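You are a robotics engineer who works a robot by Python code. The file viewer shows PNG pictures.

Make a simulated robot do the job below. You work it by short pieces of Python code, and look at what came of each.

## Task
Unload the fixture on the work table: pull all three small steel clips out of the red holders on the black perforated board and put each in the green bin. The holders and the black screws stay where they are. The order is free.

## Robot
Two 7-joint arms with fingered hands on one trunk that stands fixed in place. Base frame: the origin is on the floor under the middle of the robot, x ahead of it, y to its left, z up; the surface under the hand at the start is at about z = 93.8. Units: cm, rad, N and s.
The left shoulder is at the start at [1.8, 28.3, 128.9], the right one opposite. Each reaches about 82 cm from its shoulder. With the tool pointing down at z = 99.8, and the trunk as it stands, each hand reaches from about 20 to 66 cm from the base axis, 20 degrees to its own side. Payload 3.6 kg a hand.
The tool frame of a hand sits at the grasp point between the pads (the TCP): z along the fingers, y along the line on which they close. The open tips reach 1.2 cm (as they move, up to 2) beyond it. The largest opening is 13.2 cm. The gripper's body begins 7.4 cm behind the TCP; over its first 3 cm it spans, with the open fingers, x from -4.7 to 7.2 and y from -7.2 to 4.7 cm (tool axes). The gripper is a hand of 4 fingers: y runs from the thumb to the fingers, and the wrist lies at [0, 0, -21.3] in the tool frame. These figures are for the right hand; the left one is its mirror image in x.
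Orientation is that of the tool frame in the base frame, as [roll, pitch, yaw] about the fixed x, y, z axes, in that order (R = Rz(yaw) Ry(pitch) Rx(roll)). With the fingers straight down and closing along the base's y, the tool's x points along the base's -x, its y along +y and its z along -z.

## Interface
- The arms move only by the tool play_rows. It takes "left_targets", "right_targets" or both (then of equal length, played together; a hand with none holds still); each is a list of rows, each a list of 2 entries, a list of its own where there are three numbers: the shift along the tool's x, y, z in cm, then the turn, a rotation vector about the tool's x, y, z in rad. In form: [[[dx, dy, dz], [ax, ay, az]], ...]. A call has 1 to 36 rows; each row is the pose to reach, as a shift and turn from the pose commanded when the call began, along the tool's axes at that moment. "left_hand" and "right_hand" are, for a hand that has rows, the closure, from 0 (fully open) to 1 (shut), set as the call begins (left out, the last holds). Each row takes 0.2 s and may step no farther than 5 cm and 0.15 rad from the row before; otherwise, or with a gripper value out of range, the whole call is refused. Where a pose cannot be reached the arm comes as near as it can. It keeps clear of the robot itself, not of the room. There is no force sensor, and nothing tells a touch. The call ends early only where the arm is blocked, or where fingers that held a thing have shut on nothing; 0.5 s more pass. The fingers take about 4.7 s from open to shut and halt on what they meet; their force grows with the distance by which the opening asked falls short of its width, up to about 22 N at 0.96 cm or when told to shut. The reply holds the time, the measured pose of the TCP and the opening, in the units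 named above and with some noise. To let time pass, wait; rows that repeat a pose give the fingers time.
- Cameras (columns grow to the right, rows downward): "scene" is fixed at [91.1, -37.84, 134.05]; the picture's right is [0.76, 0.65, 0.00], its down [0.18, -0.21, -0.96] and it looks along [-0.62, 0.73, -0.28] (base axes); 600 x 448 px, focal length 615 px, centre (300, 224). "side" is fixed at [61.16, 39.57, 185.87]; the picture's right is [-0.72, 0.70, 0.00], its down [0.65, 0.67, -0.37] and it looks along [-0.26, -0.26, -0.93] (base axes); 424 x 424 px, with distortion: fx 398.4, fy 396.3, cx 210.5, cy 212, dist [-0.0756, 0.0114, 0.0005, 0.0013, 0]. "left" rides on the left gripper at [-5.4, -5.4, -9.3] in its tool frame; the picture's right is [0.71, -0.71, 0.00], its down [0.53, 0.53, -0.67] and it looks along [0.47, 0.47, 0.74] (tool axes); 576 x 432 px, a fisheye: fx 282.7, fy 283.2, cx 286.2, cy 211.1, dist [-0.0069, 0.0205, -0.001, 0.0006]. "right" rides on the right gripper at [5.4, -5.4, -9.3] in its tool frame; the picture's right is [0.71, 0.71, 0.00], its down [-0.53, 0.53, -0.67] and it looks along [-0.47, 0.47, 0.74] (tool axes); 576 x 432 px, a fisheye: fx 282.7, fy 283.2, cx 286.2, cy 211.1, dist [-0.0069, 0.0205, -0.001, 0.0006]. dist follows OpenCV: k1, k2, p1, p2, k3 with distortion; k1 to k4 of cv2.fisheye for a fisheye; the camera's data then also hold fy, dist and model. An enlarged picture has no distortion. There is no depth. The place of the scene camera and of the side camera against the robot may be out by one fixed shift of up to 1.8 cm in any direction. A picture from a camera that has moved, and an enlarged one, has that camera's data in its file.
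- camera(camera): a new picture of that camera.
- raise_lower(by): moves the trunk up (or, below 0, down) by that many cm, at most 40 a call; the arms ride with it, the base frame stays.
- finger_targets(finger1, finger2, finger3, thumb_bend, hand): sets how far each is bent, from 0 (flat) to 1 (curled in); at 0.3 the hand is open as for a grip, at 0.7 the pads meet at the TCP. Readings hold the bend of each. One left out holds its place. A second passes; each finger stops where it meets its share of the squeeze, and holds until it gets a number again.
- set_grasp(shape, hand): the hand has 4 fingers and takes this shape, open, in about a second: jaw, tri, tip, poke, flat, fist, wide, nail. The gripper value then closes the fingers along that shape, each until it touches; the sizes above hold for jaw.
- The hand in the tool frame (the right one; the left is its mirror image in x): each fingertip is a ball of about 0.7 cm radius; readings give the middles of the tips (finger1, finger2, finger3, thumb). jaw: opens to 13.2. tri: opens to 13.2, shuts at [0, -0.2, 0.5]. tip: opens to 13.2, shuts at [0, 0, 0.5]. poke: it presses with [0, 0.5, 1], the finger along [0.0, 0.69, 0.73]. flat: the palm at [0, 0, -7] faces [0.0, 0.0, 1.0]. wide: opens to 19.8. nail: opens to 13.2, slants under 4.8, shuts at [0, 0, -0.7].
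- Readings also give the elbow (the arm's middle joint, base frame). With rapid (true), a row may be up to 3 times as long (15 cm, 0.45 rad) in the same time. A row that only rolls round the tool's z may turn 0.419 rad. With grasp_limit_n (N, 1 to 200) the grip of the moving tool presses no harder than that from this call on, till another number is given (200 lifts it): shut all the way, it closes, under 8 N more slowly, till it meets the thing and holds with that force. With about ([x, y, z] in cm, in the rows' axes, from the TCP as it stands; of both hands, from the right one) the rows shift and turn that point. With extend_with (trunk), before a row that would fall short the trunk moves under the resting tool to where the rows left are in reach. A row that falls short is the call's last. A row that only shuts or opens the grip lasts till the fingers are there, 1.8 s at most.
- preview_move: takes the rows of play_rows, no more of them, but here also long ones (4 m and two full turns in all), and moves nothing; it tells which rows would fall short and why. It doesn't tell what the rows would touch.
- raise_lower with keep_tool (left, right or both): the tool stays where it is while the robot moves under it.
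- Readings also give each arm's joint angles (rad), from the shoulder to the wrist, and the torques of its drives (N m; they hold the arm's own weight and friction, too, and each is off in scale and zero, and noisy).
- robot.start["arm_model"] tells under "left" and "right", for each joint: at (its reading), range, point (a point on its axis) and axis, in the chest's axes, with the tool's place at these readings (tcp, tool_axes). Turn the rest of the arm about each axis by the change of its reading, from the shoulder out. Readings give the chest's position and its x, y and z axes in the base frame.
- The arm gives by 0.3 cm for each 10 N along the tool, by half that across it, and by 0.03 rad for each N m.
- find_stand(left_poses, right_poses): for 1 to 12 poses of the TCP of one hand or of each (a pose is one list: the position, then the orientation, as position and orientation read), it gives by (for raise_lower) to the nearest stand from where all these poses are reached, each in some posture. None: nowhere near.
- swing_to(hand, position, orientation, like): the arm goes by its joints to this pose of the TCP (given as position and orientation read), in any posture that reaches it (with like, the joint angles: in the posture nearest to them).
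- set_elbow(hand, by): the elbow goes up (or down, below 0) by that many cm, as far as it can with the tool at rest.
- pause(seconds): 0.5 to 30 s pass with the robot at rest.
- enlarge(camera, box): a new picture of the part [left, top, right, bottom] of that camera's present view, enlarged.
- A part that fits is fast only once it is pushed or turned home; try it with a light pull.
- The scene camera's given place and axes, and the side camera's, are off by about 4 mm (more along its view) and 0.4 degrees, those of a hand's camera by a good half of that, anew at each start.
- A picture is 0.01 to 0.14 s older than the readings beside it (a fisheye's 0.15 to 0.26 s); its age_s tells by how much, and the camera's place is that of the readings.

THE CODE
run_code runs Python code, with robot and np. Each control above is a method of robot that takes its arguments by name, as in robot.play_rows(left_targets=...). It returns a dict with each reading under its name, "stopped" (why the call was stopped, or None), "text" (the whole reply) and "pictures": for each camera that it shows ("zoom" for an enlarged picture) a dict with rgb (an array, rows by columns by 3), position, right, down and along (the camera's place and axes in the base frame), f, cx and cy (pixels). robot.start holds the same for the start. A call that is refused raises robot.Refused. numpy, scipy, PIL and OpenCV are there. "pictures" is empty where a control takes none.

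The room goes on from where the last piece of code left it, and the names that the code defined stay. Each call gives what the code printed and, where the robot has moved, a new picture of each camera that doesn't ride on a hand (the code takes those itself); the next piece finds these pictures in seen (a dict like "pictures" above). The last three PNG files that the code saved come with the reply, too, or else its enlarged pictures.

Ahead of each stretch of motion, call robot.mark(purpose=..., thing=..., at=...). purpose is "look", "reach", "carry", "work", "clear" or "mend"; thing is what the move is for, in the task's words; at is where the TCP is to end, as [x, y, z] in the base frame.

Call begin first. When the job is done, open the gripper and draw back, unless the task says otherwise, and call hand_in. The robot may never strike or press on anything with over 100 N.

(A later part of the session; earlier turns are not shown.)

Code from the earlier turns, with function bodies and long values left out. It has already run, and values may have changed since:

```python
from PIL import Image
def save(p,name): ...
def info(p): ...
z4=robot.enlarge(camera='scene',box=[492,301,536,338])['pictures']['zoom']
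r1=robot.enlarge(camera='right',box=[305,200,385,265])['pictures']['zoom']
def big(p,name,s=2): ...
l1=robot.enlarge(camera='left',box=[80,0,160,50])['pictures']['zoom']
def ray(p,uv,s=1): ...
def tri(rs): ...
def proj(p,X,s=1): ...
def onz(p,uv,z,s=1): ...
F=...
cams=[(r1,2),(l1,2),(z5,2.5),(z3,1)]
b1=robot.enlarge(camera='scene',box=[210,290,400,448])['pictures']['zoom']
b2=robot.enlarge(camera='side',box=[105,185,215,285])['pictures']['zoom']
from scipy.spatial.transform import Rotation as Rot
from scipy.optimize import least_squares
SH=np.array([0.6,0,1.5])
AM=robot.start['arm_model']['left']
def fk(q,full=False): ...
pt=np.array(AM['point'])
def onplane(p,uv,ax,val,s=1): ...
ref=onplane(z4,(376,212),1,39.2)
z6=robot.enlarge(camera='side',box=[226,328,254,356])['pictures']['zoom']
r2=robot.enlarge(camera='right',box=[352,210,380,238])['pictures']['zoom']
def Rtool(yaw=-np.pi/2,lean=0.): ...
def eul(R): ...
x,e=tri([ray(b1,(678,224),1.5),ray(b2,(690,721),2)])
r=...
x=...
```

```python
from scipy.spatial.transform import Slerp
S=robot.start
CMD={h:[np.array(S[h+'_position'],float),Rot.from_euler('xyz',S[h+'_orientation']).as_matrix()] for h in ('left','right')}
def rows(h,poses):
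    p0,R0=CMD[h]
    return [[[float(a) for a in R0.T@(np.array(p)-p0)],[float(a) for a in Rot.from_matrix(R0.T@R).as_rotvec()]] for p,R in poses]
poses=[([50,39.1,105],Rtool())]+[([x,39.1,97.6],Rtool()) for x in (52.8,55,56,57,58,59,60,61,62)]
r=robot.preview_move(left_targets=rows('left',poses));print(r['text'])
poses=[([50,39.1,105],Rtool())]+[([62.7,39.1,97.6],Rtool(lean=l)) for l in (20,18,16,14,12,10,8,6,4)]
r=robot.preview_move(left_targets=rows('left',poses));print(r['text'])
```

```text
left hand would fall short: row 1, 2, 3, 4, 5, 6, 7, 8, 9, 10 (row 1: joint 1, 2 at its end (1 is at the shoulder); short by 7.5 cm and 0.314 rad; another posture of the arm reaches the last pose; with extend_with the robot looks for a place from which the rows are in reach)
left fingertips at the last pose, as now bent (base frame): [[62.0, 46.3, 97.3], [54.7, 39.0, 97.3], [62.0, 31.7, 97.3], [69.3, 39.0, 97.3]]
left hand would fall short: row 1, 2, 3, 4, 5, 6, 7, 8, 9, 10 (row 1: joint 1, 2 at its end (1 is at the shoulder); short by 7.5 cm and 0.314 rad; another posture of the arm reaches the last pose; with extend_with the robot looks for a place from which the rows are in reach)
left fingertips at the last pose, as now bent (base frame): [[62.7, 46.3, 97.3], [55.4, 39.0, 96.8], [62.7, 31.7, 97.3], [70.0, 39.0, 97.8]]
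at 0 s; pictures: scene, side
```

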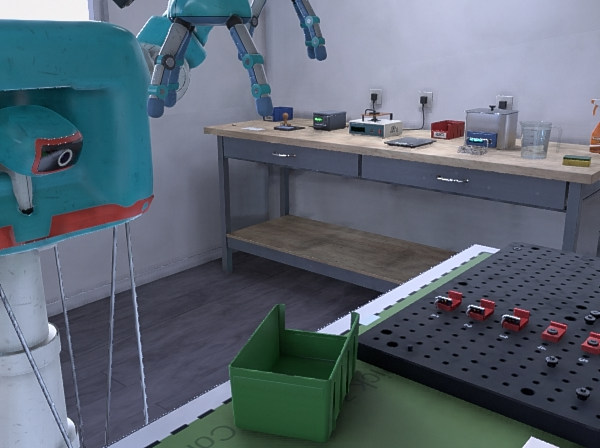

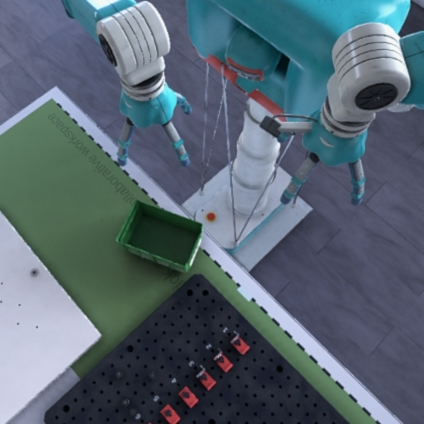

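```python
LO,HI=np.array(AM['range']).T
def chest(S): return np.array(S['chest position']),np.array(S['chest axes']).T
def fkb(q,C):
    P,R,pts=fk(q,True);return C[0]+C[1]@P,C[1]@R,[C[0]+C[1]@p for p in pts]
def ik(P,R,q0,C,w=0.02,q3=None):
    def f(q):
        p,r,_=fkb(q,C)
        e=[p-P,20*Rot.from_matrix(r@R.T).as_rotvec(),w*(q-q0)]
        if q3 is not None:e.append([5*(q[2]-q3)])
        return np.concatenate(e)
    s=least_squares(f,np.clip(q0,LO+1e-3,HI-1e-3),bounds=(LO,HI));return s.x,np.linalg.norm(s.fun[:6])
C=chest(S);C10=(C[0]-[0,0,10],C[1])
qs=np.array(S['left_joint angles'])
for q3 in (-0.5,-1.0,-1.5,-2.0):
  for yaw in (-np.pi/2,):
    q,e=ik(np.array([52.8,39.1,105]),Rtool(yaw),np.array([1.6,.5,q3,1,-1.5,1.5,0]),C10,q3=q3)
    print('q3',q3,q,round(e,3),'elbow',fkb(q,C10)[2][3])
    for t in np.linspace(0,1,7):
        p,r,pts=fkb(qs+(q-qs)*t,C10);print('    ',p,r[:,2],pts[3])
    for P,R in [([52.8,39.1,97.6],Rtool()),([57.8,39.1,97.6],Rtool()),([62.7,39.1,97.6],Rtool(lean=10)),([48.8,11.4,105],Rtool(np.radians(-150))),([48.8,11.4,97.5],Rtool(np.radians(-150)))]:
        qq,e=ik(np.array(P),R,q,C10);print('  ->',P,qq,round(e,3))
```

```text
q3 -0.5 [ 1.06  0.94 -0.5   1.34 -1.91  2.01  0.43] 0.0 elbow [ 27.58  47.78 115.04]
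     [ 29.1   30.06 122.57] [ 0.  0. -1.] [  6.55  48.19 142.67]
     [ 32.45  38.99 124.8 ] [ 0.18 -0.07 -0.98] [  4.28  53.48 137.39]
     [ 35.13  46.62 123.11] [ 0.26 -0.12 -0.96] [  4.84  57.13 130.83]
     [ 38.61  50.86 118.26] [ 0.26 -0.17 -0.95] [  8.29  58.6  124.28]
     [ 43.24  50.61 112.31] [ 0.19 -0.19 -0.96] [ 14.01  57.54 118.97]
     [ 48.31  46.24 107.41] [ 0.08 -0.14 -0.99] [ 20.89  53.86 115.76]
     [ 52.8  39.1 105. ] [ 0. -0. -1.] [ 27.58  47.78 115.04]
  -> [52.8, 39.1, 97.6] [ 0.93  0.91 -0.53  1.36 -1.97  1.87  0.42] 0.0
  -> [57.8, 39.1, 97.6] [ 1.08  0.8  -0.6   1.03 -2.03  1.81  0.27] 0.0
  -> [62.7, 39.1, 97.6] [ 1.12  0.77 -0.61  0.93 -2.1   1.61  0.22] 0.0
  -> [48.8, 11.4, 105] [ 1.28  0.49 -0.74  1.49 -1.85  2.01  0.05] 0.0
  -> [48.8, 11.4, 97.5] [ 1.15  0.47 -0.8   1.51 -1.96  1.9   0.02] 0.0
q3 -1.0 [ 1.28  1.14 -1.    1.36 -1.57  1.73  0.49] 0.0 elbow [ 26.28  49.81 121.78]
     [ 29.1   30.06 122.57] [ 0.  0. -1.] [  6.55  48.19 142.67]
     [ 32.47  38.41 124.26] [ 0.15 -0.1  -0.98] [  4.    52.99 138.09]
     [ 35.32  45.21 122.22] [ 0.23 -0.19 -0.96] [  4.37  56.5  132.38]
     [ 38.99  48.54 117.35] [ 0.22 -0.25 -0.94] [  7.67  58.18 126.88]
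     [ 43.59  47.82 111.67] [ 0.15 -0.27 -0.95] [ 13.23  57.65 122.81]
     [ 48.39  44.03 107.11] [ 0.06 -0.19 -0.98] [ 19.9   54.8  121.02]
     [ 52.8  39.1 105. ] [ 0. -0. -1.] [ 26.28  49.81 121.78]
  -> [52.8, 39.1, 97.6] [ 1.16  1.11 -1.03  1.37 -1.63  1.59  0.49] 0.0
  -> [57.8, 39.1, 97.6] [ 1.25  0.94 -1.07  1.04 -1.66  1.6   0.33] 0.0
  -> [62.7, 39.1, 97.6] [ 1.27  0.89 -1.07  0.94 -1.73  1.43  0.29] 0.0
  -> [48.8, 11.4, 105] [ 1.46  0.64 -1.07  1.5  -1.58  1.75  0.09] 0.0
  -> [48.8, 11.4, 97.5] [ 1.35  0.62 -1.15  1.51 -1.68  1.63  0.09] 0.0
q3 -1.5 [ 1.57  1.2  -1.5   1.36 -1.32  1.5   0.46] 0.0 elbow [ 25.73  49.29 127.62]
     [ 29.1   30.06 122.57] [ 0.  0. -1.] [  6.55  48.19 142.67]
     [ 32.54  38.25 123.86] [ 0.15 -0.14 -0.98] [  3.64  52.88 138.27]
     [ 35.66  44.43 121.27] [ 0.22 -0.26 -0.94] [  4.05  56.35 132.77]
     [ 39.68  46.68 115.99] [ 0.2  -0.35 -0.91] [  7.69  57.95 127.82]
     [ 44.33  45.01 110.28] [ 0.12 -0.36 -0.93] [ 13.58  57.27 124.89]
     [ 48.73  41.53 106.1 ] [ 0.03 -0.25 -0.97] [ 20.16  54.28 124.81]
     [ 52.8  39.1 105. ] [ 0. -0. -1.] [ 25.73  49.29 127.62]
  -> [52.8, 39.1, 97.6] [ 1.45  1.17 -1.53  1.38 -1.37  1.35  0.47] 0.0
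  -> [57.8, 39.1, 97.6] [ 1.46  0.99 -1.52  1.05 -1.35  1.4   0.32] 0.0
  -> [62.7, 39.1, 97.6] [ 1.45  0.94 -1.51  0.94 -1.41  1.25  0.29] 0.0
  -> [48.8, 11.4, 105] [ 1.69  0.72 -1.42  1.51 -1.35  1.5   0.07] 0.0
  -> [48.8, 11.4, 97.5] [ 1.58  0.68 -1.49  1.52 -1.45  1.38  0.09] 0.0
q3 -2.0 [ 1.86  1.17 -2.    1.36 -1.06  1.29  0.37] 0.0 elbow [ 25.72  46.98 132.85]
     [ 29.1   30.06 122.57] [ 0.  0. -1.] [  6.55  48.19 142.67]
     [ 32.63  38.16 123.38] [ 0.14 -0.2  -0.97] [  3.33  53.11 138.01]
     [ 36.17  43.45 119.95] [ 0.21 -0.37 -0.9 ] [  4.13  56.63 132.22]
     [ 40.69  43.98 113.98] [ 0.17 -0.48 -0.86] [  8.64  57.9  127.57]
     [ 45.23  40.87 108.08] [ 0.07 -0.48 -0.87] [ 15.23  56.53 125.84]
     [ 49.01  37.99 104.28] [-0.01 -0.32 -0.95] [ 21.63  52.68 127.76]
     [ 52.8  39.1 105. ] [ 0.  0. -1.] [ 25.72  46.98 132.85]
  -> [52.8, 39.1, 97.6] [ 1.74  1.12 -2.02  1.37 -1.1   1.14  0.39] 0.0
  -> [57.8, 39.1, 97.6] [ 1.66  0.96 -1.97  1.04 -1.03  1.22  0.25] 0.0
  -> [62.7, 39.1, 97.6] [ 1.63  0.91 -1.94  0.94 -1.06  1.08  0.22] 0.0
  -> [48.8, 11.4, 105] [ 1.92  0.71 -1.78  1.51 -1.1   1.27 -0.02] 0.0
  -> [48.8, 11.4, 97.5] [ 1.81  0.66 -1.84  1.52 -1.19  1.14  0.02] 0.0
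at 0 s; pictures: none, as the robot has not moved
```

```python
def show(S,h='left'):
    print('t',S['t'],'stop',S['stopped'],'| pos',S[h+'_position'],S[h+'_orientation'],'gap',S[h+'_finger_gap'],'\n tips',S[h+'_fingertips'],'bend',S[h+'_bend'],'\n q',S[h+'_joint angles'],'tau',S[h+'_joint torques'],'elbow',S[h+'_elbow'],'chest',S['chest position'])
robot.mark(purpose='reach',thing='steel clip in red holder 1',at=[52.8,39.1,97.7])
S=robot.raise_lower(by=-9);show(S);print(S['chest axes'],S['right_position'])
S=robot.set_grasp(shape='tip',hand='left');show(S)
C=chest(S)
P=np.array([50.5,39.5,110.]);q,e=ik(P,Rtool(),np.array([1.4,1.1,-1.3,1.4,-1.4,1.6,.4]),C,q3=-1.35);print(q,e)
S=robot.swing_to(hand='left',position=list(map(float,P)),orientation=eul(Rtool()),like=list(map(float,q)));show(S);print(S['text'])
CMD['left']=[P,Rtool()]
CMD['right']=[np.array(S['right_position'],float),Rot.from_euler('xyz',S['right_orientation']).as_matrix()]
```

```text
t 1.7 stop None | pos [29.09, 30.07, 123.3] [-3.14, 0.0, -3.141] gap 13.21 
 tips [[-7.35, 0.09, 0.51], [0.02, 7.3, 0.49], [7.33, 0.01, 0.5], [-0.06, -7.23, 0.53]] bend [0.3, 0.3, 0.3, 0.3] 
 q [-0.042, 2.431, 0.564, 2.032, -0.62, 1.503, -0.869] tau [4.46, 5.06, 2.8, -3.86, -0.13, -0.13, 0.0] elbow [5.76, 47.45, 144.36] chest [0.36, 0.02, 119.77]
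[[0.9999, 0.0, -0.0153], [0.0, 1.0, 0.0], [0.0153, 0.0, 0.9999]] [41.39, 5.96, 118.94]
t 2.6 stop None | pos [29.05, 30.05, 123.26] [-3.14, 0.0, -3.141] gap 13.21 
 tips [[-9.53, 0.0, -0.89], [0.02, 7.3, 0.49], [9.4, 0.01, -0.92], [-0.06, -7.23, 0.53]] bend [0.06, 0.3, 0.06, 0.3] 
 q [-0.044, 2.431, 0.564, 2.032, -0.62, 1.501, -0.869] tau [5.0, 4.88, 3.09, -4.22, -0.06, -0.07, -0.03] elbow [5.76, 47.45, 144.36] chest [0.38, 0.03, 119.76]
[ 1.56  1.29 -1.35  1.46 -1.34  1.62  0.51] 6.484347310679139e-06
t 6.8 stop None | pos [50.41, 39.46, 109.98] [3.138, 0.0, -1.571] gap 13.2 
 tips [[-9.57, -0.04, -0.89], [0.02, 7.3, 0.49], [9.6, 0.01, -0.91], [-0.06, -7.23, 0.53]] bend [0.05, 0.3, 0.05, 0.3] 
 q [1.548, 1.29, -1.33, 1.466, -1.346, 1.637, 0.51] tau [13.44, 4.49, 5.43, -1.52, -0.04, 0.02, -0.05] elbow [24.06, 51.1, 128.89] chest [0.41, 0.03, 119.79]
t: 6.8
left_position: [50.41, 39.46, 109.98]
left_orientation: [3.138, 0.0, -1.571]
left_finger_gap: 13.2
left_shape: tip
left_bend: [0.05, 0.3, 0.05, 0.3]
left_fingertips: [[-9.57, -0.04, -0.89], [0.02, 7.3, 0.49], [9.6, 0.01, -0.91], [-0.06, -7.23, 0.53]]
left_joint angles: [1.548, 1.29, -1.33, 1.466, -1.346, 1.637, 0.51]
left_joint torques: [13.44, 4.49, 5.43, -1.52, -0.04, 0.02, -0.05]
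left_elbow: [24.06, 51.1, 128.89]
right_position: [41.42, 6.01, 118.79]
right_orientation: [3.141, -0.001, -3.141]
right_finger_gap: 13.19
right_shape: jaw
right_bend: [0.3, 0.3, 0.3, 0.3]
right_fingertips: [[7.25, 0.08, 0.45], [-0.06, 7.19, 0.46], [-7.16, 0.01, 0.4], [-0.03, -7.31, 0.56]]
right_joint angles: [1.784, 0.171, -0.826, 1.18, 1.553, -2.012, -0.176]
right_joint torques: [13.38, 4.65, 4.49, 0.77, -0.05, -0.06, 0.14]
right_elbow: [33.85, -19.36, 128.23]
trunk travel left (down, up): [-47.5, 20.1]
chest position: [0.41, 0.03, 119.79]
chest axes: [[0.9999, 0.0001, -0.0156], [-0.0001, 1.0, -0.0001], [0.0156, 0.0001, 0.9999]]
at 7 s; pictures: scene, side
```

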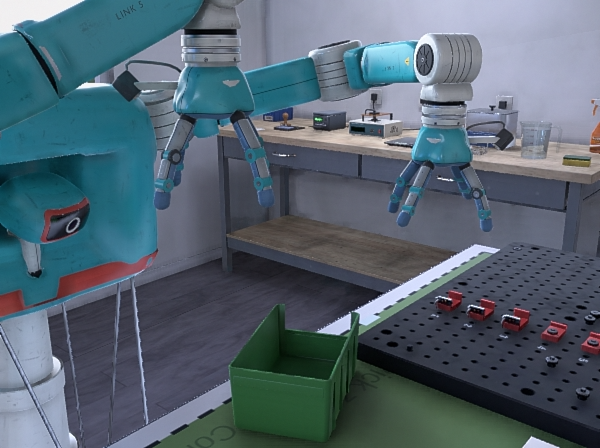

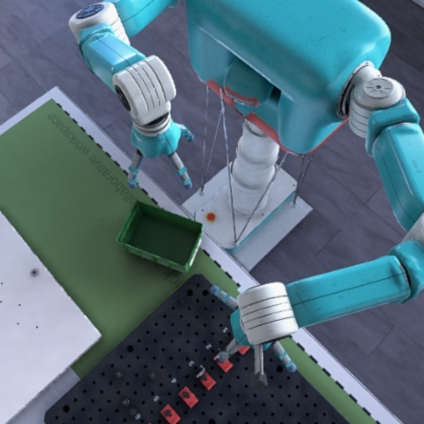

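```python
pl=robot.camera(camera='left')['pictures']['left'];big(pl,'pl.png',1.5)
import cv2
def fproj(p,X):
    d=np.array(X,float)-p['position'];c=np.array([d@p['right'],d@p['down'],d@p['along']])
    r=np.hypot(c[0],c[1]);th=np.arctan2(r,c[2]);k=p['dist'];td=th*(1+k[0]*th**2+k[1]*th**4+k[2]*th**6+k[3]*th**8)
    return np.array([p['cx']+p['f']*td*c[0]/r,p['cy']+p['fy']*td*c[1]/r])
def zoomat(cam,X,half):
    p=robot.camera(camera=cam)['pictures'][cam]
    uv=fproj(p,X) if p.get('model')=='fisheye' else proj(p,np.array(X)+SH)
    hv=half*0.75 if cam=='scene' else half
    return robot.enlarge(camera=cam,box=[int(uv[0]-half),int(uv[1]-hv),int(uv[0]+half),int(uv[1]+hv)])['pictures']['zoom']
l2=zoomat('left',[55,39.5,97],65);big(l2,'l2.png',2);print(info(l2))
def path(way,n,ease=True):
    # smooth path through (p,R) waypoints, n rows
    P=np.array([w[0] for w in way],float);Rs=Rot.from_matrix(np.array([w[1] for w in way]))
    d=np.r_[0,np.cumsum(np.linalg.norm(np.diff(P,axis=0),axis=1)+1e-3)]
    t=np.arange(1,n+1)/n
    s=(0.5-0.5*np.cos(np.pi*t) if ease else t)*d[-1];s=np.clip(s,0,d[-1])
    from scipy.interpolate import PchipInterpolator
    return list(zip(PchipInterpolator(d,P)(s),Slerp(d,Rs)(s).as_matrix()))
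pr=path([CMD['right'],([38,-24,119],Rot.from_rotvec([0,0,-0.5]).as_matrix()@CMD['right'][1])],16)
print(robot.preview_move(right_targets=rows('right',pr))['text'])
poses=[([52.8,39.1,101],Rtool()),([52.8,39.1,97.7],Rtool()),([57.8,39.1,102],Rtool()),([57.8,39.1,97.7],Rtool())]+[([62.7,39.1,z],Rtool(lean=l)) for l in (14,12,10,8,6) for z in (102,97.7)]
print(robot.preview_move(left_targets=rows('left',poses))['text'])
```

```text
Traceback (most recent call last):
  File "code12", line 12, in <module>
    l2=zoomat('left',[55,39.5,97],65);big(l2,'l2.png',2);print(info(l2))
  File "code12", line 11, in zoomat
    return robot.enlarge(camera=cam,box=[int(uv[0]-half),int(uv[1]-hv),int(uv[0]+half),int(uv[1]+hv)])['pictures']['zoom']
           ~~~~~~~~~~~~~^^^^^^^^^^^^^^^^^^^^^^^^^^^^^^^^^^^^^^^^^^^^^^^^^^^^^^^^^^^^^^^^^^^^^^^^^^^^^^
Refused: -5 is not a number from 0 to 432
at 7 s; pictures: pl.png
```

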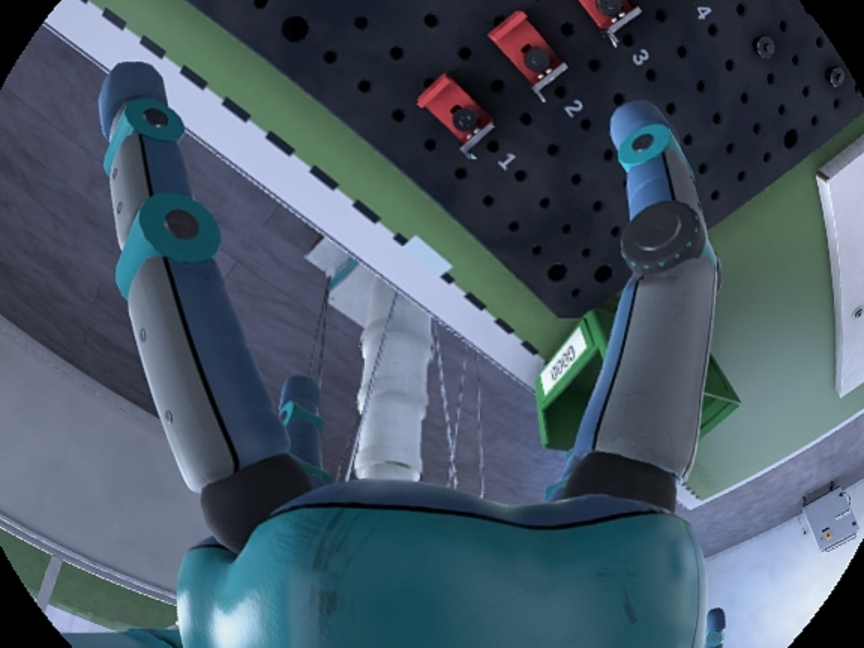

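```python
def zoomat(cam,X,half):
    p=robot.camera(camera=cam)['pictures'][cam];H,W=p['rgb'].shape[:2]
    uv=fproj(p,X) if p.get('model')=='fisheye' else proj(p,np.array(X)+SH)
    hv=half*0.75 if cam=='scene' else half
    return robot.enlarge(camera=cam,box=[max(0,int(uv[0]-half)),max(0,int(uv[1]-hv)),min(W,int(uv[0]+half)),min(H,int(uv[1]+hv))])['pictures']['zoom']
l2=zoomat('left',[55,39.5,97],58);big(l2,'l2.png',2);print(info(l2))
def path(way,n,ease=True):
    # smooth path through (p,R) waypoints, n rows
    P=np.array([w[0] for w in way],float);Rs=Rot.from_matrix(np.array([w[1] for w in way]))
    d=np.r_[0,np.cumsum(np.linalg.norm(np.diff(P,axis=0),axis=1)+1e-3)]
    t=np.arange(1,n+1)/n
    s=(0.5-0.5*np.cos(np.pi*t) if ease else t)*d[-1];s=np.clip(s,0,d[-1])
    from scipy.interpolate import PchipInterpolator
    return list(zip(PchipInterpolator(d,P)(s),Slerp(d,Rs)(s).as_matrix()))
pr=path([CMD['right'],([38,-24,119],Rot.from_rotvec([0,0,-0.5]).as_matrix()@CMD['right'][1])],16)
print(robot.preview_move(right_targets=rows('right',pr))['text'])
poses=[([52.8,39.1,101],Rtool()),([52.8,39.1,97.7],Rtool()),([57.8,39.1,102],Rtool()),([57.8,39.1,97.7],Rtool())]+[([62.7,39.1,z],Rtool(lean=l)) for l in (14,12,10,8,6) for z in (102,97.7)]
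print(robot.preview_move(left_targets=rows('left',poses))['text'])
```

```text
{'position': array([ 55.85,  44.86, 119.36]), 'right': array([ 0.71, -0.71, -0.  ]), 'down': array([-0.52, -0.53,  0.67]), 'along': array([-0.47, -0.47, -0.74]), 'f': 933.6, 'cx': 111.2, 'cy': 898.6, 'age_s': 0.178}
every row is in reach
right fingertips at the last pose, as now bent (base frame): [[31.6, -20.6, 118.7], [41.4, -17.7, 118.7], [44.3, -27.5, 118.7], [34.4, -30.5, 118.7]]
every row is in reach
left fingertips at the last pose, as now bent (base frame): [[62.6, 48.7, 98.6], [55.5, 39.1, 96.4], [62.6, 29.5, 98.6], [70.0, 39.1, 98.0]]
at 7 s; pictures: scene, side, l2.png
```

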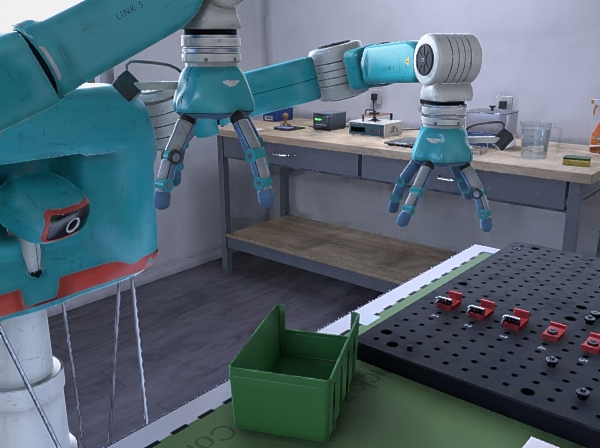

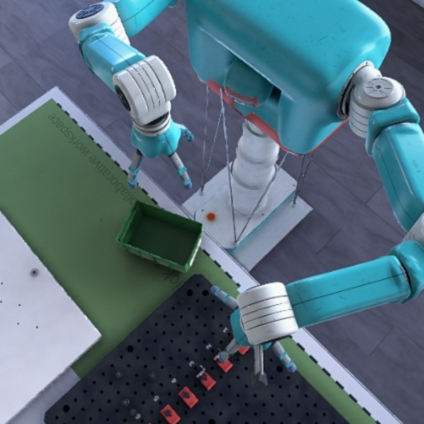

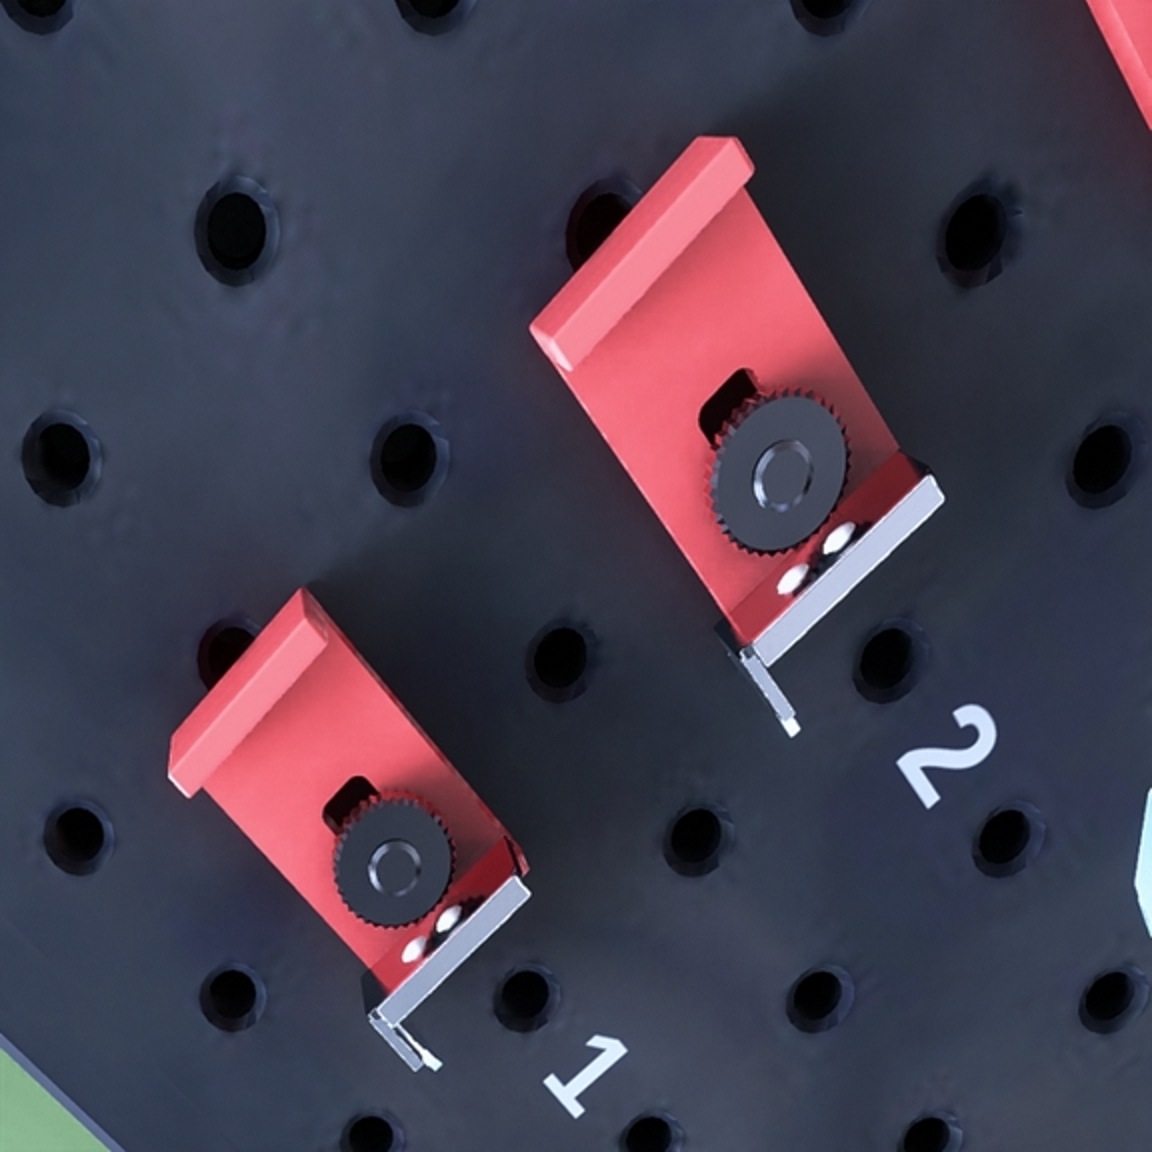

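```python
G={'c1+':(523,885),'c1-':(386,1018),'c2+':(937,488),'c2-':(760,657),'s1':(394,867),'s2':(782,475),'hole':(526,998),'h1+':(303,608),'h1-':(168,777),'h2+':(738,139),'h2-':(550,347)}
for k,uv in G.items():
    rs=[ray(l2,uv,2),ray(r1,F[k][0],2),ray(l1,F[k][1],2)]
    print(k,tri(rs),onz(l2,uv,97.3,2))
for k,uv in {'tab1 outer':(369,1017),'tab1 outer front':(414,1070),'tab2 outer':(739,656)}.items(): print(k,onz(l2,uv,97.25,2))
# hole grid scale -> board height
for z in (95.0,95.2,95.4,95.6):
    H=[onz(l2,uv,z,2) for uv in [(236,231),(62,458),(410,458),(1100,458),(78,837),(699,837),(1006,837),(232,998),(526,998),(819,998),(1112,998),(977,231)]]
    print(z,H[5]-H[7],H[0]-H[10],H[1]-H[9])
```

```text
c1+ (array([53.62, 38.53, 98.05]), [0.29, 0.12, 0.34]) [53.71 38.06 97.3 ]
c1- (array([51.63, 38.54, 98.06]), [0.32, 0.08, 0.36]) [51.69 38.05 97.3 ]
c2+ (array([58.57, 38.52, 98.06]), [0.27, 0.13, 0.33]) [58.85 38.05 97.3 ]
c2- (array([56.57, 38.56, 98.11]), [0.31, 0.13, 0.33]) [56.81 38.06 97.3 ]
s1 (array([52.68, 39.48, 97.43]), [0.29, 0.14, 0.33]) [52.83 39.2  97.3 ]
s2 (array([57.65, 39.47, 97.44]), [0.28, 0.16, 0.32]) [57.83 39.21 97.3 ]
hole (array([52.69, 36.96, 96.26]), [0.28, 0.15, 0.34]) [52.97 37.09 97.3 ]
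h1+ (array([53.68, 41.97, 97.83]), [0.26, 0.09, 0.29]) [53.78 41.68 97.3 ]
h1- (array([51.66, 41.9 , 97.87]), [0.29, 0.11, 0.35]) [51.71 41.57 97.3 ]
h2+ (array([58.65, 41.88, 97.96]), [0.29, 0.13, 0.32]) [58.93 41.55 97.3 ]
h2- (array([56.66, 41.91, 97.95]), [0.28, 0.14, 0.35]) [56.85 41.57 97.3 ]
tab1 outer [51.55 38.18 97.25]
tab1 outer front [51.51 37.35 97.25]
tab2 outer [56.66 38.21 97.25]
95.0 [ 5.29 -2.62  0.  ] [-2.64 13.13  0.  ] [-2.62 10.5   0.  ]
95.2 [ 5.25 -2.59  0.  ] [-2.61 13.02  0.  ] [-2.6  10.41  0.  ]
95.4 [ 5.21 -2.57  0.  ] [-2.59 12.91  0.  ] [-2.58 10.33  0.  ]
95.6 [ 5.16 -2.55  0.  ] [-2.57 12.81  0.  ] [-2.56 10.24  0.  ]
at 7 s; pictures: none, as the robot has not moved
```

```python
OBS=[]
for k,v in F.items():
    for (c,s),uv,g in zip(cams,v,['right','left','side','scene']):
        if uv is not None and not(k=='c1-' and g=='x'): OBS.append((k,c,uv,s,g))
for k,uv in G.items(): OBS.append((k,l2,uv,2,'left'))
GR=['left','right','side','scene']
def corr(p,e,sh=None):
    A=np.array([p['right'],p['down'],p['along']]).T
    B=A@Rot.from_rotvec(e[3:]).as_matrix()
    q=dict(p);q['position']=p['position']+A@e[:3]-(0 if sh is None else sh);q['right'],q['down'],q['along']=B.T;return q
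def BA(OBS,fixed={}):
    keys=sorted({o[0] for o in OBS})
    x0=np.r_[np.zeros(27),np.concatenate([fixed[k][0] if k in fixed else tri([ray(o[1],o[2],o[3]) for o in OBS if o[0]==k])[0] for k in keys])]
    def f(x):
        E=x[:24].reshape(4,6);sh=x[24:27];X=dict(zip(keys,x[27:].reshape(-1,3)));r=[]
        for k,c,uv,s,g in OBS:
            cc=corr(c,E[GR.index(g)],sh if g in('side','scene') else None)
            o,d=ray(cc,uv,s);v=X[k]-o;r+=list((v-d*(v@d))/0.06)
        for i,g in enumerate(GR):
            sp,sr=(0.2,0.004) if i<2 else (0.4,0.007)
            r+=list(E[i,:3]/sp)+list(E[i,3:]/sr)
        r+=list(sh/1.0)
        for a,b in [('s1','s2'),('h1+','h2+'),('h2+','h3+'),('h1-','h2-'),('h2-','h3-')]:
            r+=[(np.linalg.norm(X[a]-X[b])-5)/0.03,(X[a][2]-X[b][2])/0.03]
        for k in fixed: r+=list((X[k]-fixed[k][0])/fixed[k][1])
        return np.array(r)
    s=least_squares(f,x0);x=s.x
    cov=np.linalg.inv(s.jac.T@s.jac)
    return x[:24].reshape(4,6),x[24:27],dict(zip(keys,x[27:].reshape(-1,3))),np.sqrt(np.diag(cov))[27:30],s.cost
E,sh,X,sd,cost=BA(OBS)
print(E[:,:3],np.degrees(E[:,3:]),sh,sd,cost)
for k in X:print(k,X[k])
```

```text
[[-0.14 -0.22 -0.14]
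 [-0.08  0.11  0.  ]
 [-0.07 -0.12 -0.01]
 [ 0.01  0.1   0.18]] [[ 0.21 -0.04  0.07]
 [-0.13 -0.09  0.1 ]
 [ 0.13 -0.16 -0.  ]
 [-0.17  0.09  0.15]] [0.68 0.1  0.56] [0.09 0.09 0.21] 13.833404161258073
c1+ [53.92 38.63 97.98]
c1- [51.94 38.64 97.96]
c2+ [58.89 38.61 97.98]
c2- [56.9  38.64 97.97]
c3+ [63.92 38.63 98.  ]
c3- [61.91 38.68 97.96]
h1+ [53.98 42.03 97.86]
h1- [51.96 41.99 97.85]
h2+ [58.98 42.   97.86]
h2- [56.97 42.02 97.85]
h3+ [63.98 42.02 97.86]
h3- [61.97 42.02 97.86]
hole [52.97 37.05 96.18]
s1 [52.98 39.56 97.36]
s2 [57.98 39.55 97.36]
at 7 s; pictures: none, as the robot has not moved
```

```python
def play(pl=None,pr=None,**kw):
    global S
    a={}
    if pl is not None:a['left_targets']=rows('left',pl)
    if pr is not None:a['right_targets']=rows('right',pr)
    S=robot.play_rows(**a,**kw)
    if pl is not None:CMD['left']=[np.array(pl[-1][0],float),pl[-1][1]]
    if pr is not None:CMD['right']=[np.array(pr[-1][0],float),pr[-1][1]]
    show(S)
    if S['stopped']: print(S['text'])
    return S
robot.mark(purpose='reach',thing='steel clip in red holder 1',at=[52.88,38.65,98.5])
play(path([CMD['left'],([52.6,38.75,104],Rtool()),([52.88,38.65,100.7],Rtool())],17),
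     path([CMD['right'],([38,-24,119],Rot.from_rotvec([0,0,-0.5]).as_matrix()@CMD['right'][1])],17),left_hand=1-3.6/13.2)
l3=zoomat('left',[52.9,38.65,98.5],70);big(l3,'l3.png',2);print(info(l3))
s3=zoomat('scene',[52.9,38.65,99],45);big(s3,'s3.png',2);print(info(s3))
```

```text
t 11.2 stop None | pos [52.78, 38.48, 100.7] [3.138, -0.002, -1.571] gap 3.66 
 tips [[-9.48, 0.0, -0.82], [-0.03, 2.49, 0.5], [9.38, -0.02, -0.75], [0.05, -2.48, 0.55]] bend [0.06, 0.59, 0.07, 0.59] 
 q [1.412, 1.182, -1.375, 1.401, -1.426, 1.468, 0.503] tau [14.28, 5.3, 5.18, -1.01, -0.08, -0.04, -0.03] elbow [26.19, 50.06, 124.85] chest [0.34, 0.12, 119.73]
{'position': array([ 58.3 ,  44.09, 110.15]), 'right': array([ 0.71, -0.71, -0.  ]), 'down': array([-0.52, -0.53,  0.67]), 'along': array([-0.48, -0.47, -0.74]), 'f': 1074.4, 'cx': 284.4, 'cy': 471.8, 'age_s': 0.173}
{'position': array([ 91.1 , -37.84, 134.05]), 'right': array([0.76, 0.65, 0.  ]), 'down': array([ 0.18, -0.21, -0.96]), 'along': array([-0.62,  0.73, -0.28]), 'f': 4102.9, 'cx': -666.7, 'cy': -199.3, 'age_s': 0.032}
at 11 s; pictures: scene, side, l3.png, s3.png
```

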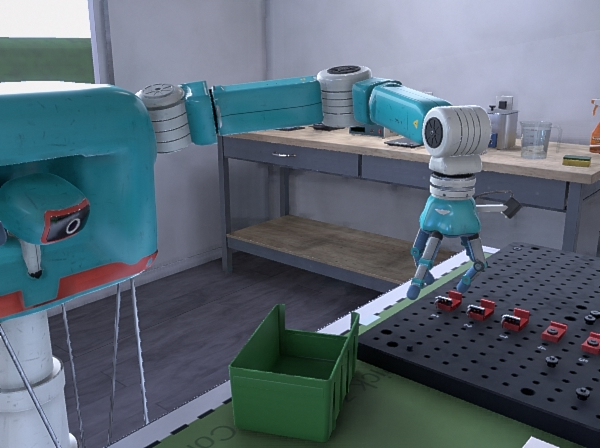

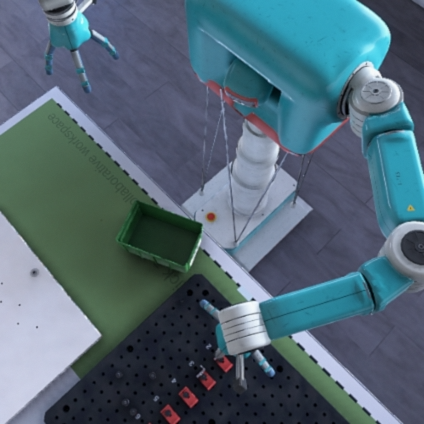

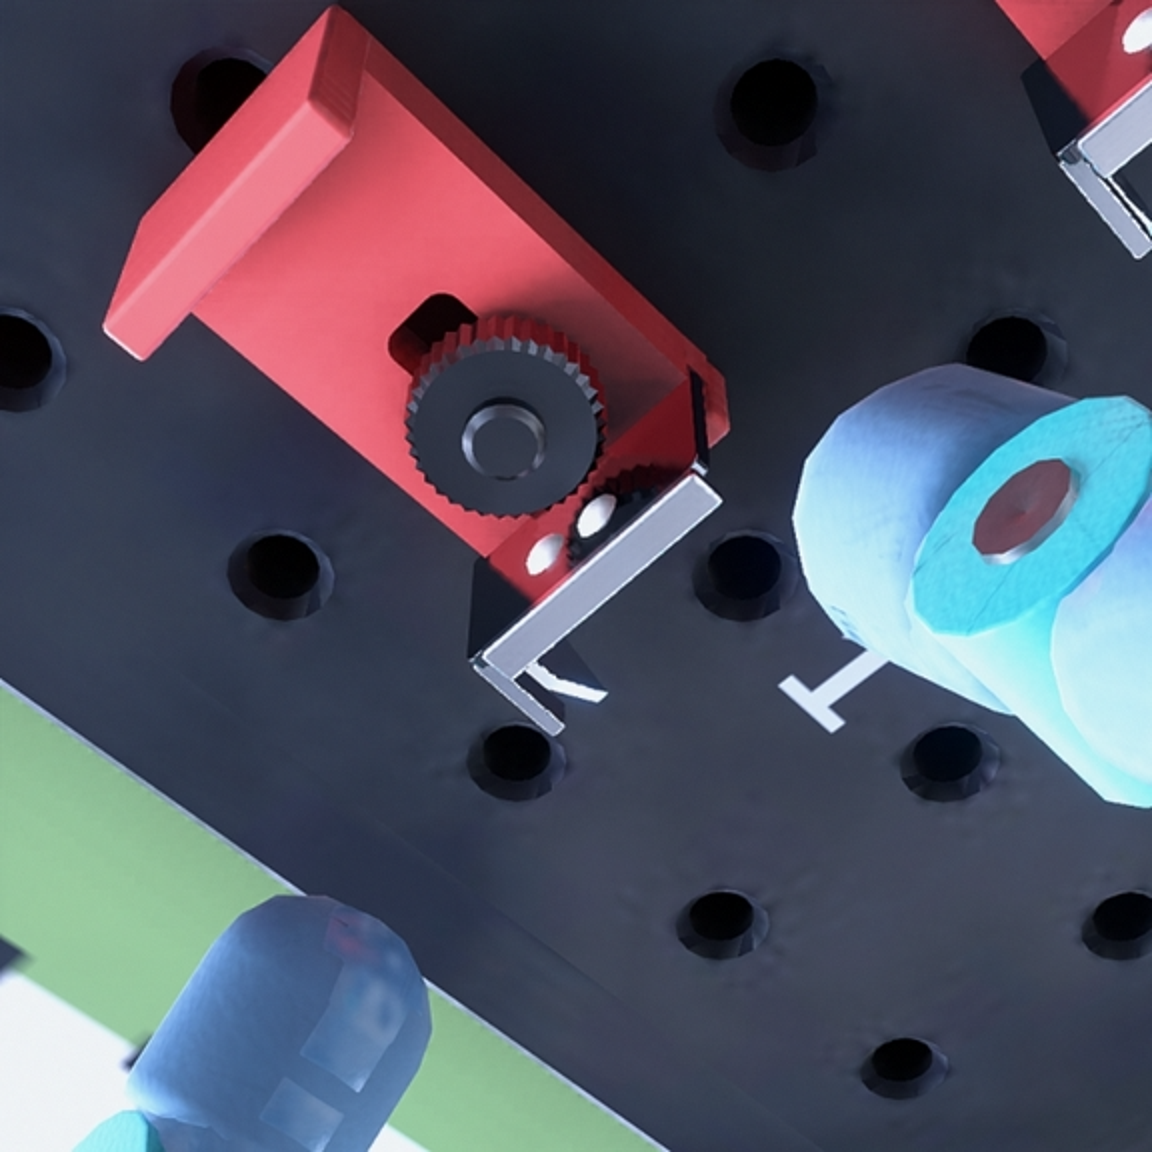

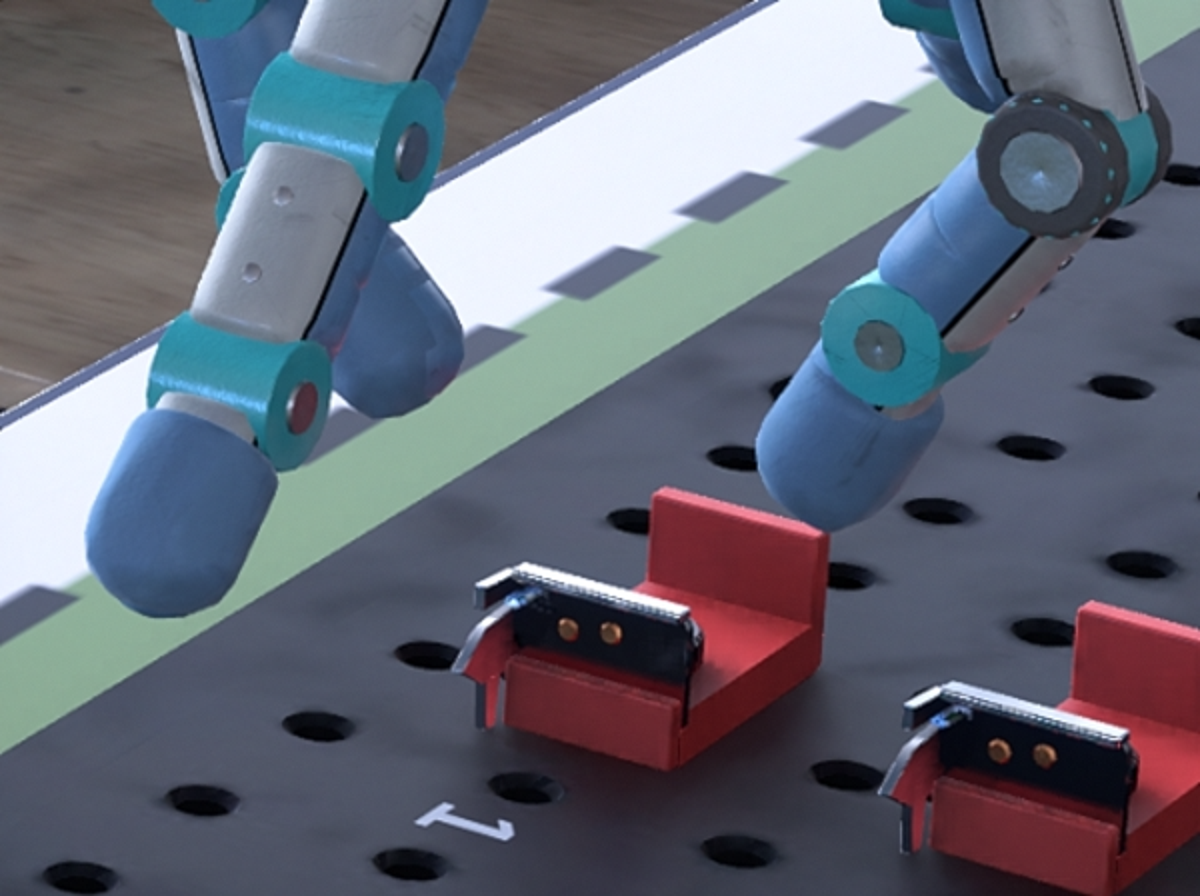

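```python
G3={'c1+':(709,488),'c1-':(497,667),'s1':(503,442),'hole':(744,575),'h1-':(104,328),'h1+':(310,100),'c2-':(1092,160)}
for k,uv in G3.items(): OBS.append((k,l3,uv,2,'left'))
E,sh,X,sd,cost=BA(OBS)
print(E[:,:3],np.degrees(E[:,3:]),sh,sd,cost)
for k in X:print(k,X[k])
cl=lambda p:corr(p,E[0]); cs=lambda p:corr(p,E[3],sh); cd=lambda p:corr(p,E[2],sh)
def pose(S,h='left'): return np.array(S[h+'_position']),Rot.from_euler('xyz',S[h+'_orientation']).as_matrix()
def tips(S):
    p,R=pose(S);return [p+R@np.array(t) for t in S['left_fingertips']]
print(tips(S))
print('thumb',tri([ray(cl(l3),(945,505),2),ray(cs(s3),(826,460),2)]),'f2',tri([ray(cl(l3),(322,1005),2),ray(cs(s3),(395,352),2)]))
print('c1+',tri([ray(cl(l3),(709,488),2),ray(cs(s3),(686,610),2)]),'c1-',tri([ray(cl(l3),(497,667),2),ray(cs(s3),(520,566),2)]))
def hub(l,a,s,b):
    r=least_squares(lambda v:np.r_[proj(cl(l),[v[0],v[1]+v[3],v[2]],2)-a,proj(cs(s),[v[0],v[1]-v[3],v[2]],2)-b],np.r_[tips(S)[3],0.8]);return r.x
print('hub',hub(l3,(1022,508),s3,(879,346)))
from PIL import ImageDraw
def overlay(p,pc,name,pts,s=2):
    im=Image.fromarray(p['rgb']);im=im.resize((im.width*s,im.height*s),Image.BICUBIC);d=ImageDraw.Draw(im)
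    for c in pts:
        v=c-pc['position'];v/=np.linalg.norm(v);a=np.cross(v,[0,0,1]);a/=np.linalg.norm(a);b=np.cross(v,a)
        d.line([tuple(proj(pc,c+0.7*(a*np.cos(t)+b*np.sin(t)),s)) for t in np.linspace(0,2*np.pi,40)],fill='yellow')
    im.save(name)
T=tips(S)
overlay(l3,cl(l3),'o1.png',[T[1],T[3]]);overlay(s3,cs(s3),'o2.png',T)
```

```text
[[ 0.04 -0.16 -0.14]
 [-0.19  0.08  0.04]
 [-0.06 -0.12 -0.04]
 [ 0.01  0.15  0.14]] [[ 0.58  0.03 -0.16]
 [-0.09 -0.21  0.05]
 [ 0.11 -0.14 -0.02]
 [-0.24  0.07  0.13]] [0.46 0.22 0.6 ] [0.08 0.08 0.19] 22.92854138325759
c1+ [54.11 38.57 97.76]
c1- [52.12 38.57 97.73]
c2+ [59.11 38.54 97.78]
c2- [57.11 38.59 97.75]
c3+ [64.13 38.57 97.79]
c3- [62.12 38.62 97.75]
h1+ [54.17 41.99 97.64]
h1- [52.15 41.95 97.62]
h2+ [59.19 41.95 97.65]
h2- [57.17 41.97 97.63]
h3+ [64.18 41.97 97.65]
h3- [62.17 41.97 97.63]
hole [53.17 36.99 95.95]
s1 [53.17 39.51 97.14]
s2 [58.18 39.49 97.15]
[array([ 52.78,  47.96, 101.5 ]), array([ 50.29,  38.51, 100.21]), array([ 52.8 ,  29.1 , 101.47]), array([ 55.26,  38.43, 100.14])]
thumb (array([55.65, 38.57, 99.9 ]), [0.07, 0.07]) f2 (array([50.49, 38.52, 99.86]), [0.0, 0.0])
c1+ (array([54.12, 38.61, 97.77]), [0.02, 0.02]) c1- (array([52.13, 38.6 , 97.74]), [0.01, 0.01])
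hub [ 56.43  38.55 101.67   0.77]
at 11 s; pictures: o1.png, o2.png
```

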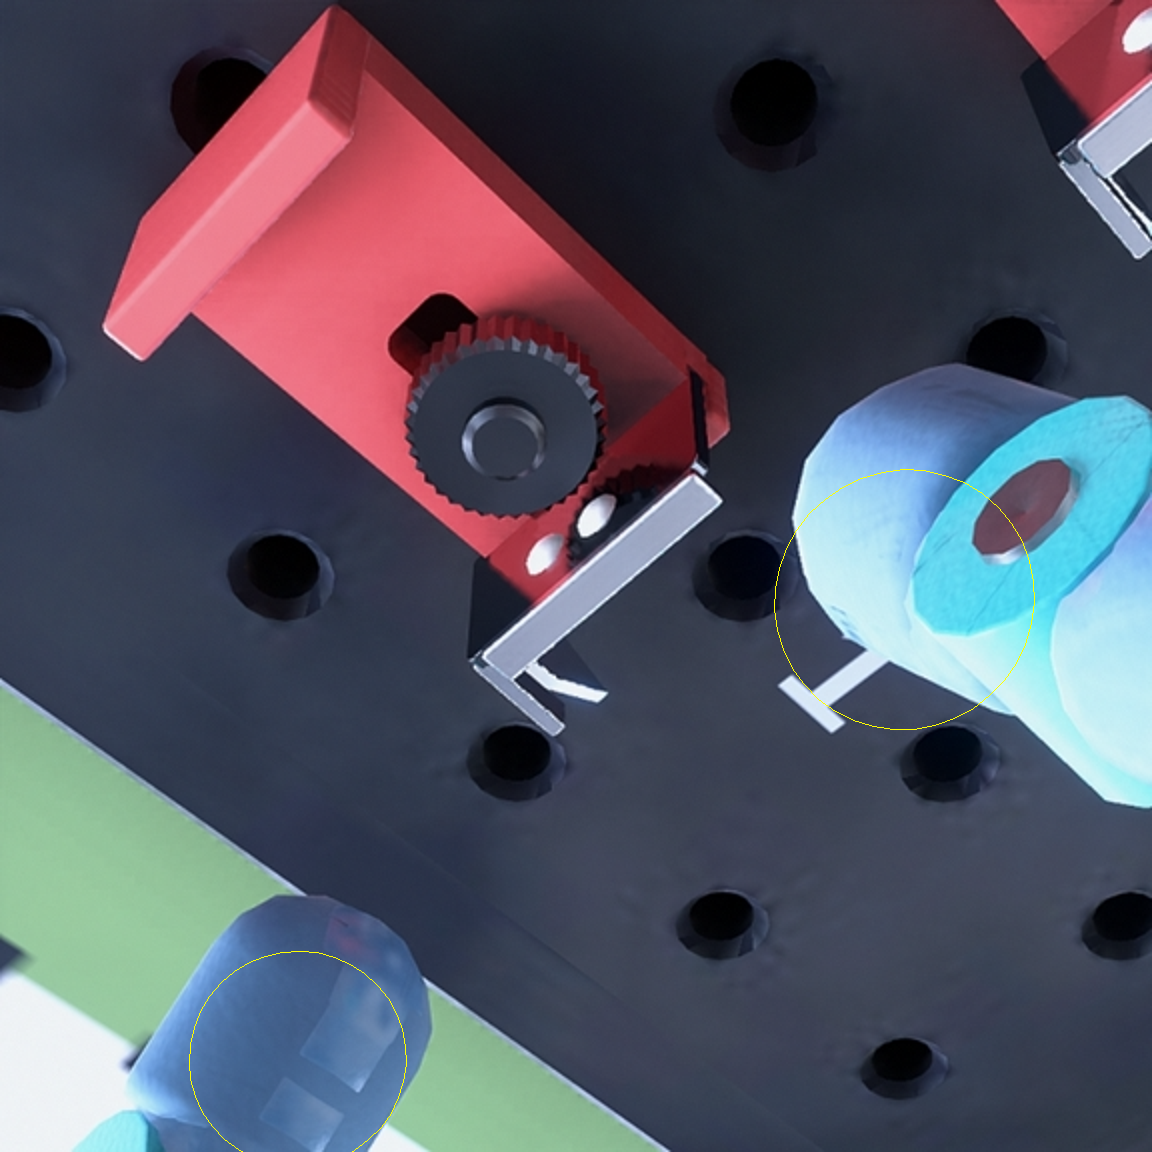

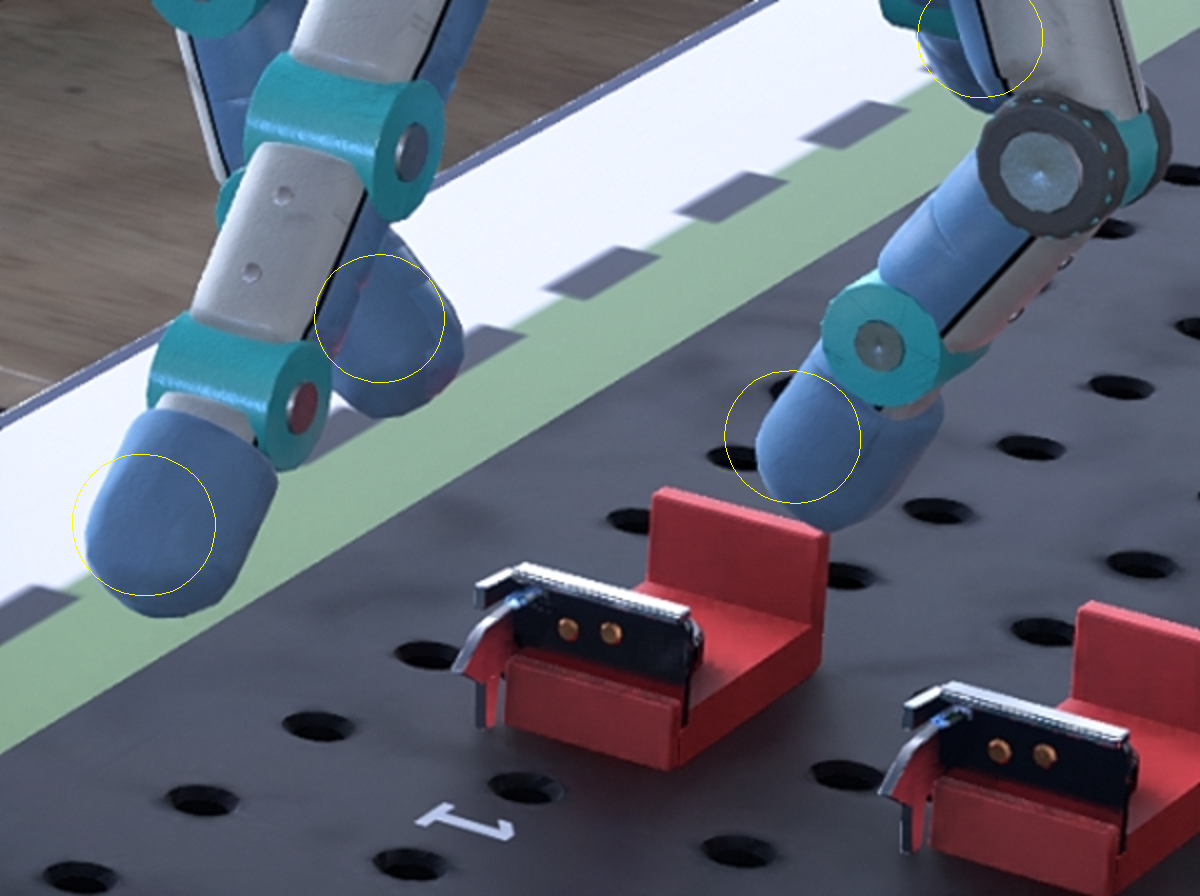

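```python
G1=np.array([52.88,38.73,98.05])
robot.mark(purpose='reach',thing='steel clip in red holder 1',at=list(map(float,G1)))
play(path([CMD['left'],(G1,Rtool())],6),left_hand=1-3.0/13.2)
l4=zoomat('left',[53,38.6,97.8],75);big(l4,'l4.png',2)
s4=zoomat('scene',[53,38.65,97.8],45);big(s4,'s4.png',2)
```

```text
t 12.7 stop None | pos [52.83, 38.71, 98.06] [3.138, -0.002, -1.57] gap 3.13 
 tips [[-9.61, -0.12, -0.93], [0.06, 2.26, 0.53], [9.54, 0.02, -0.83], [-0.03, -2.1, 0.55]] bend [0.06, 0.61, 0.06, 0.6] 
 q [1.367, 1.166, -1.386, 1.395, -1.449, 1.417, 0.501] tau [13.7, 5.15, 5.02, -1.18, -0.08, -0.13, -0.08] elbow [26.33, 49.85, 123.56] chest [0.33, 0.11, 119.73]
at 13 s; pictures: scene, side, l4.png, s4.png
```

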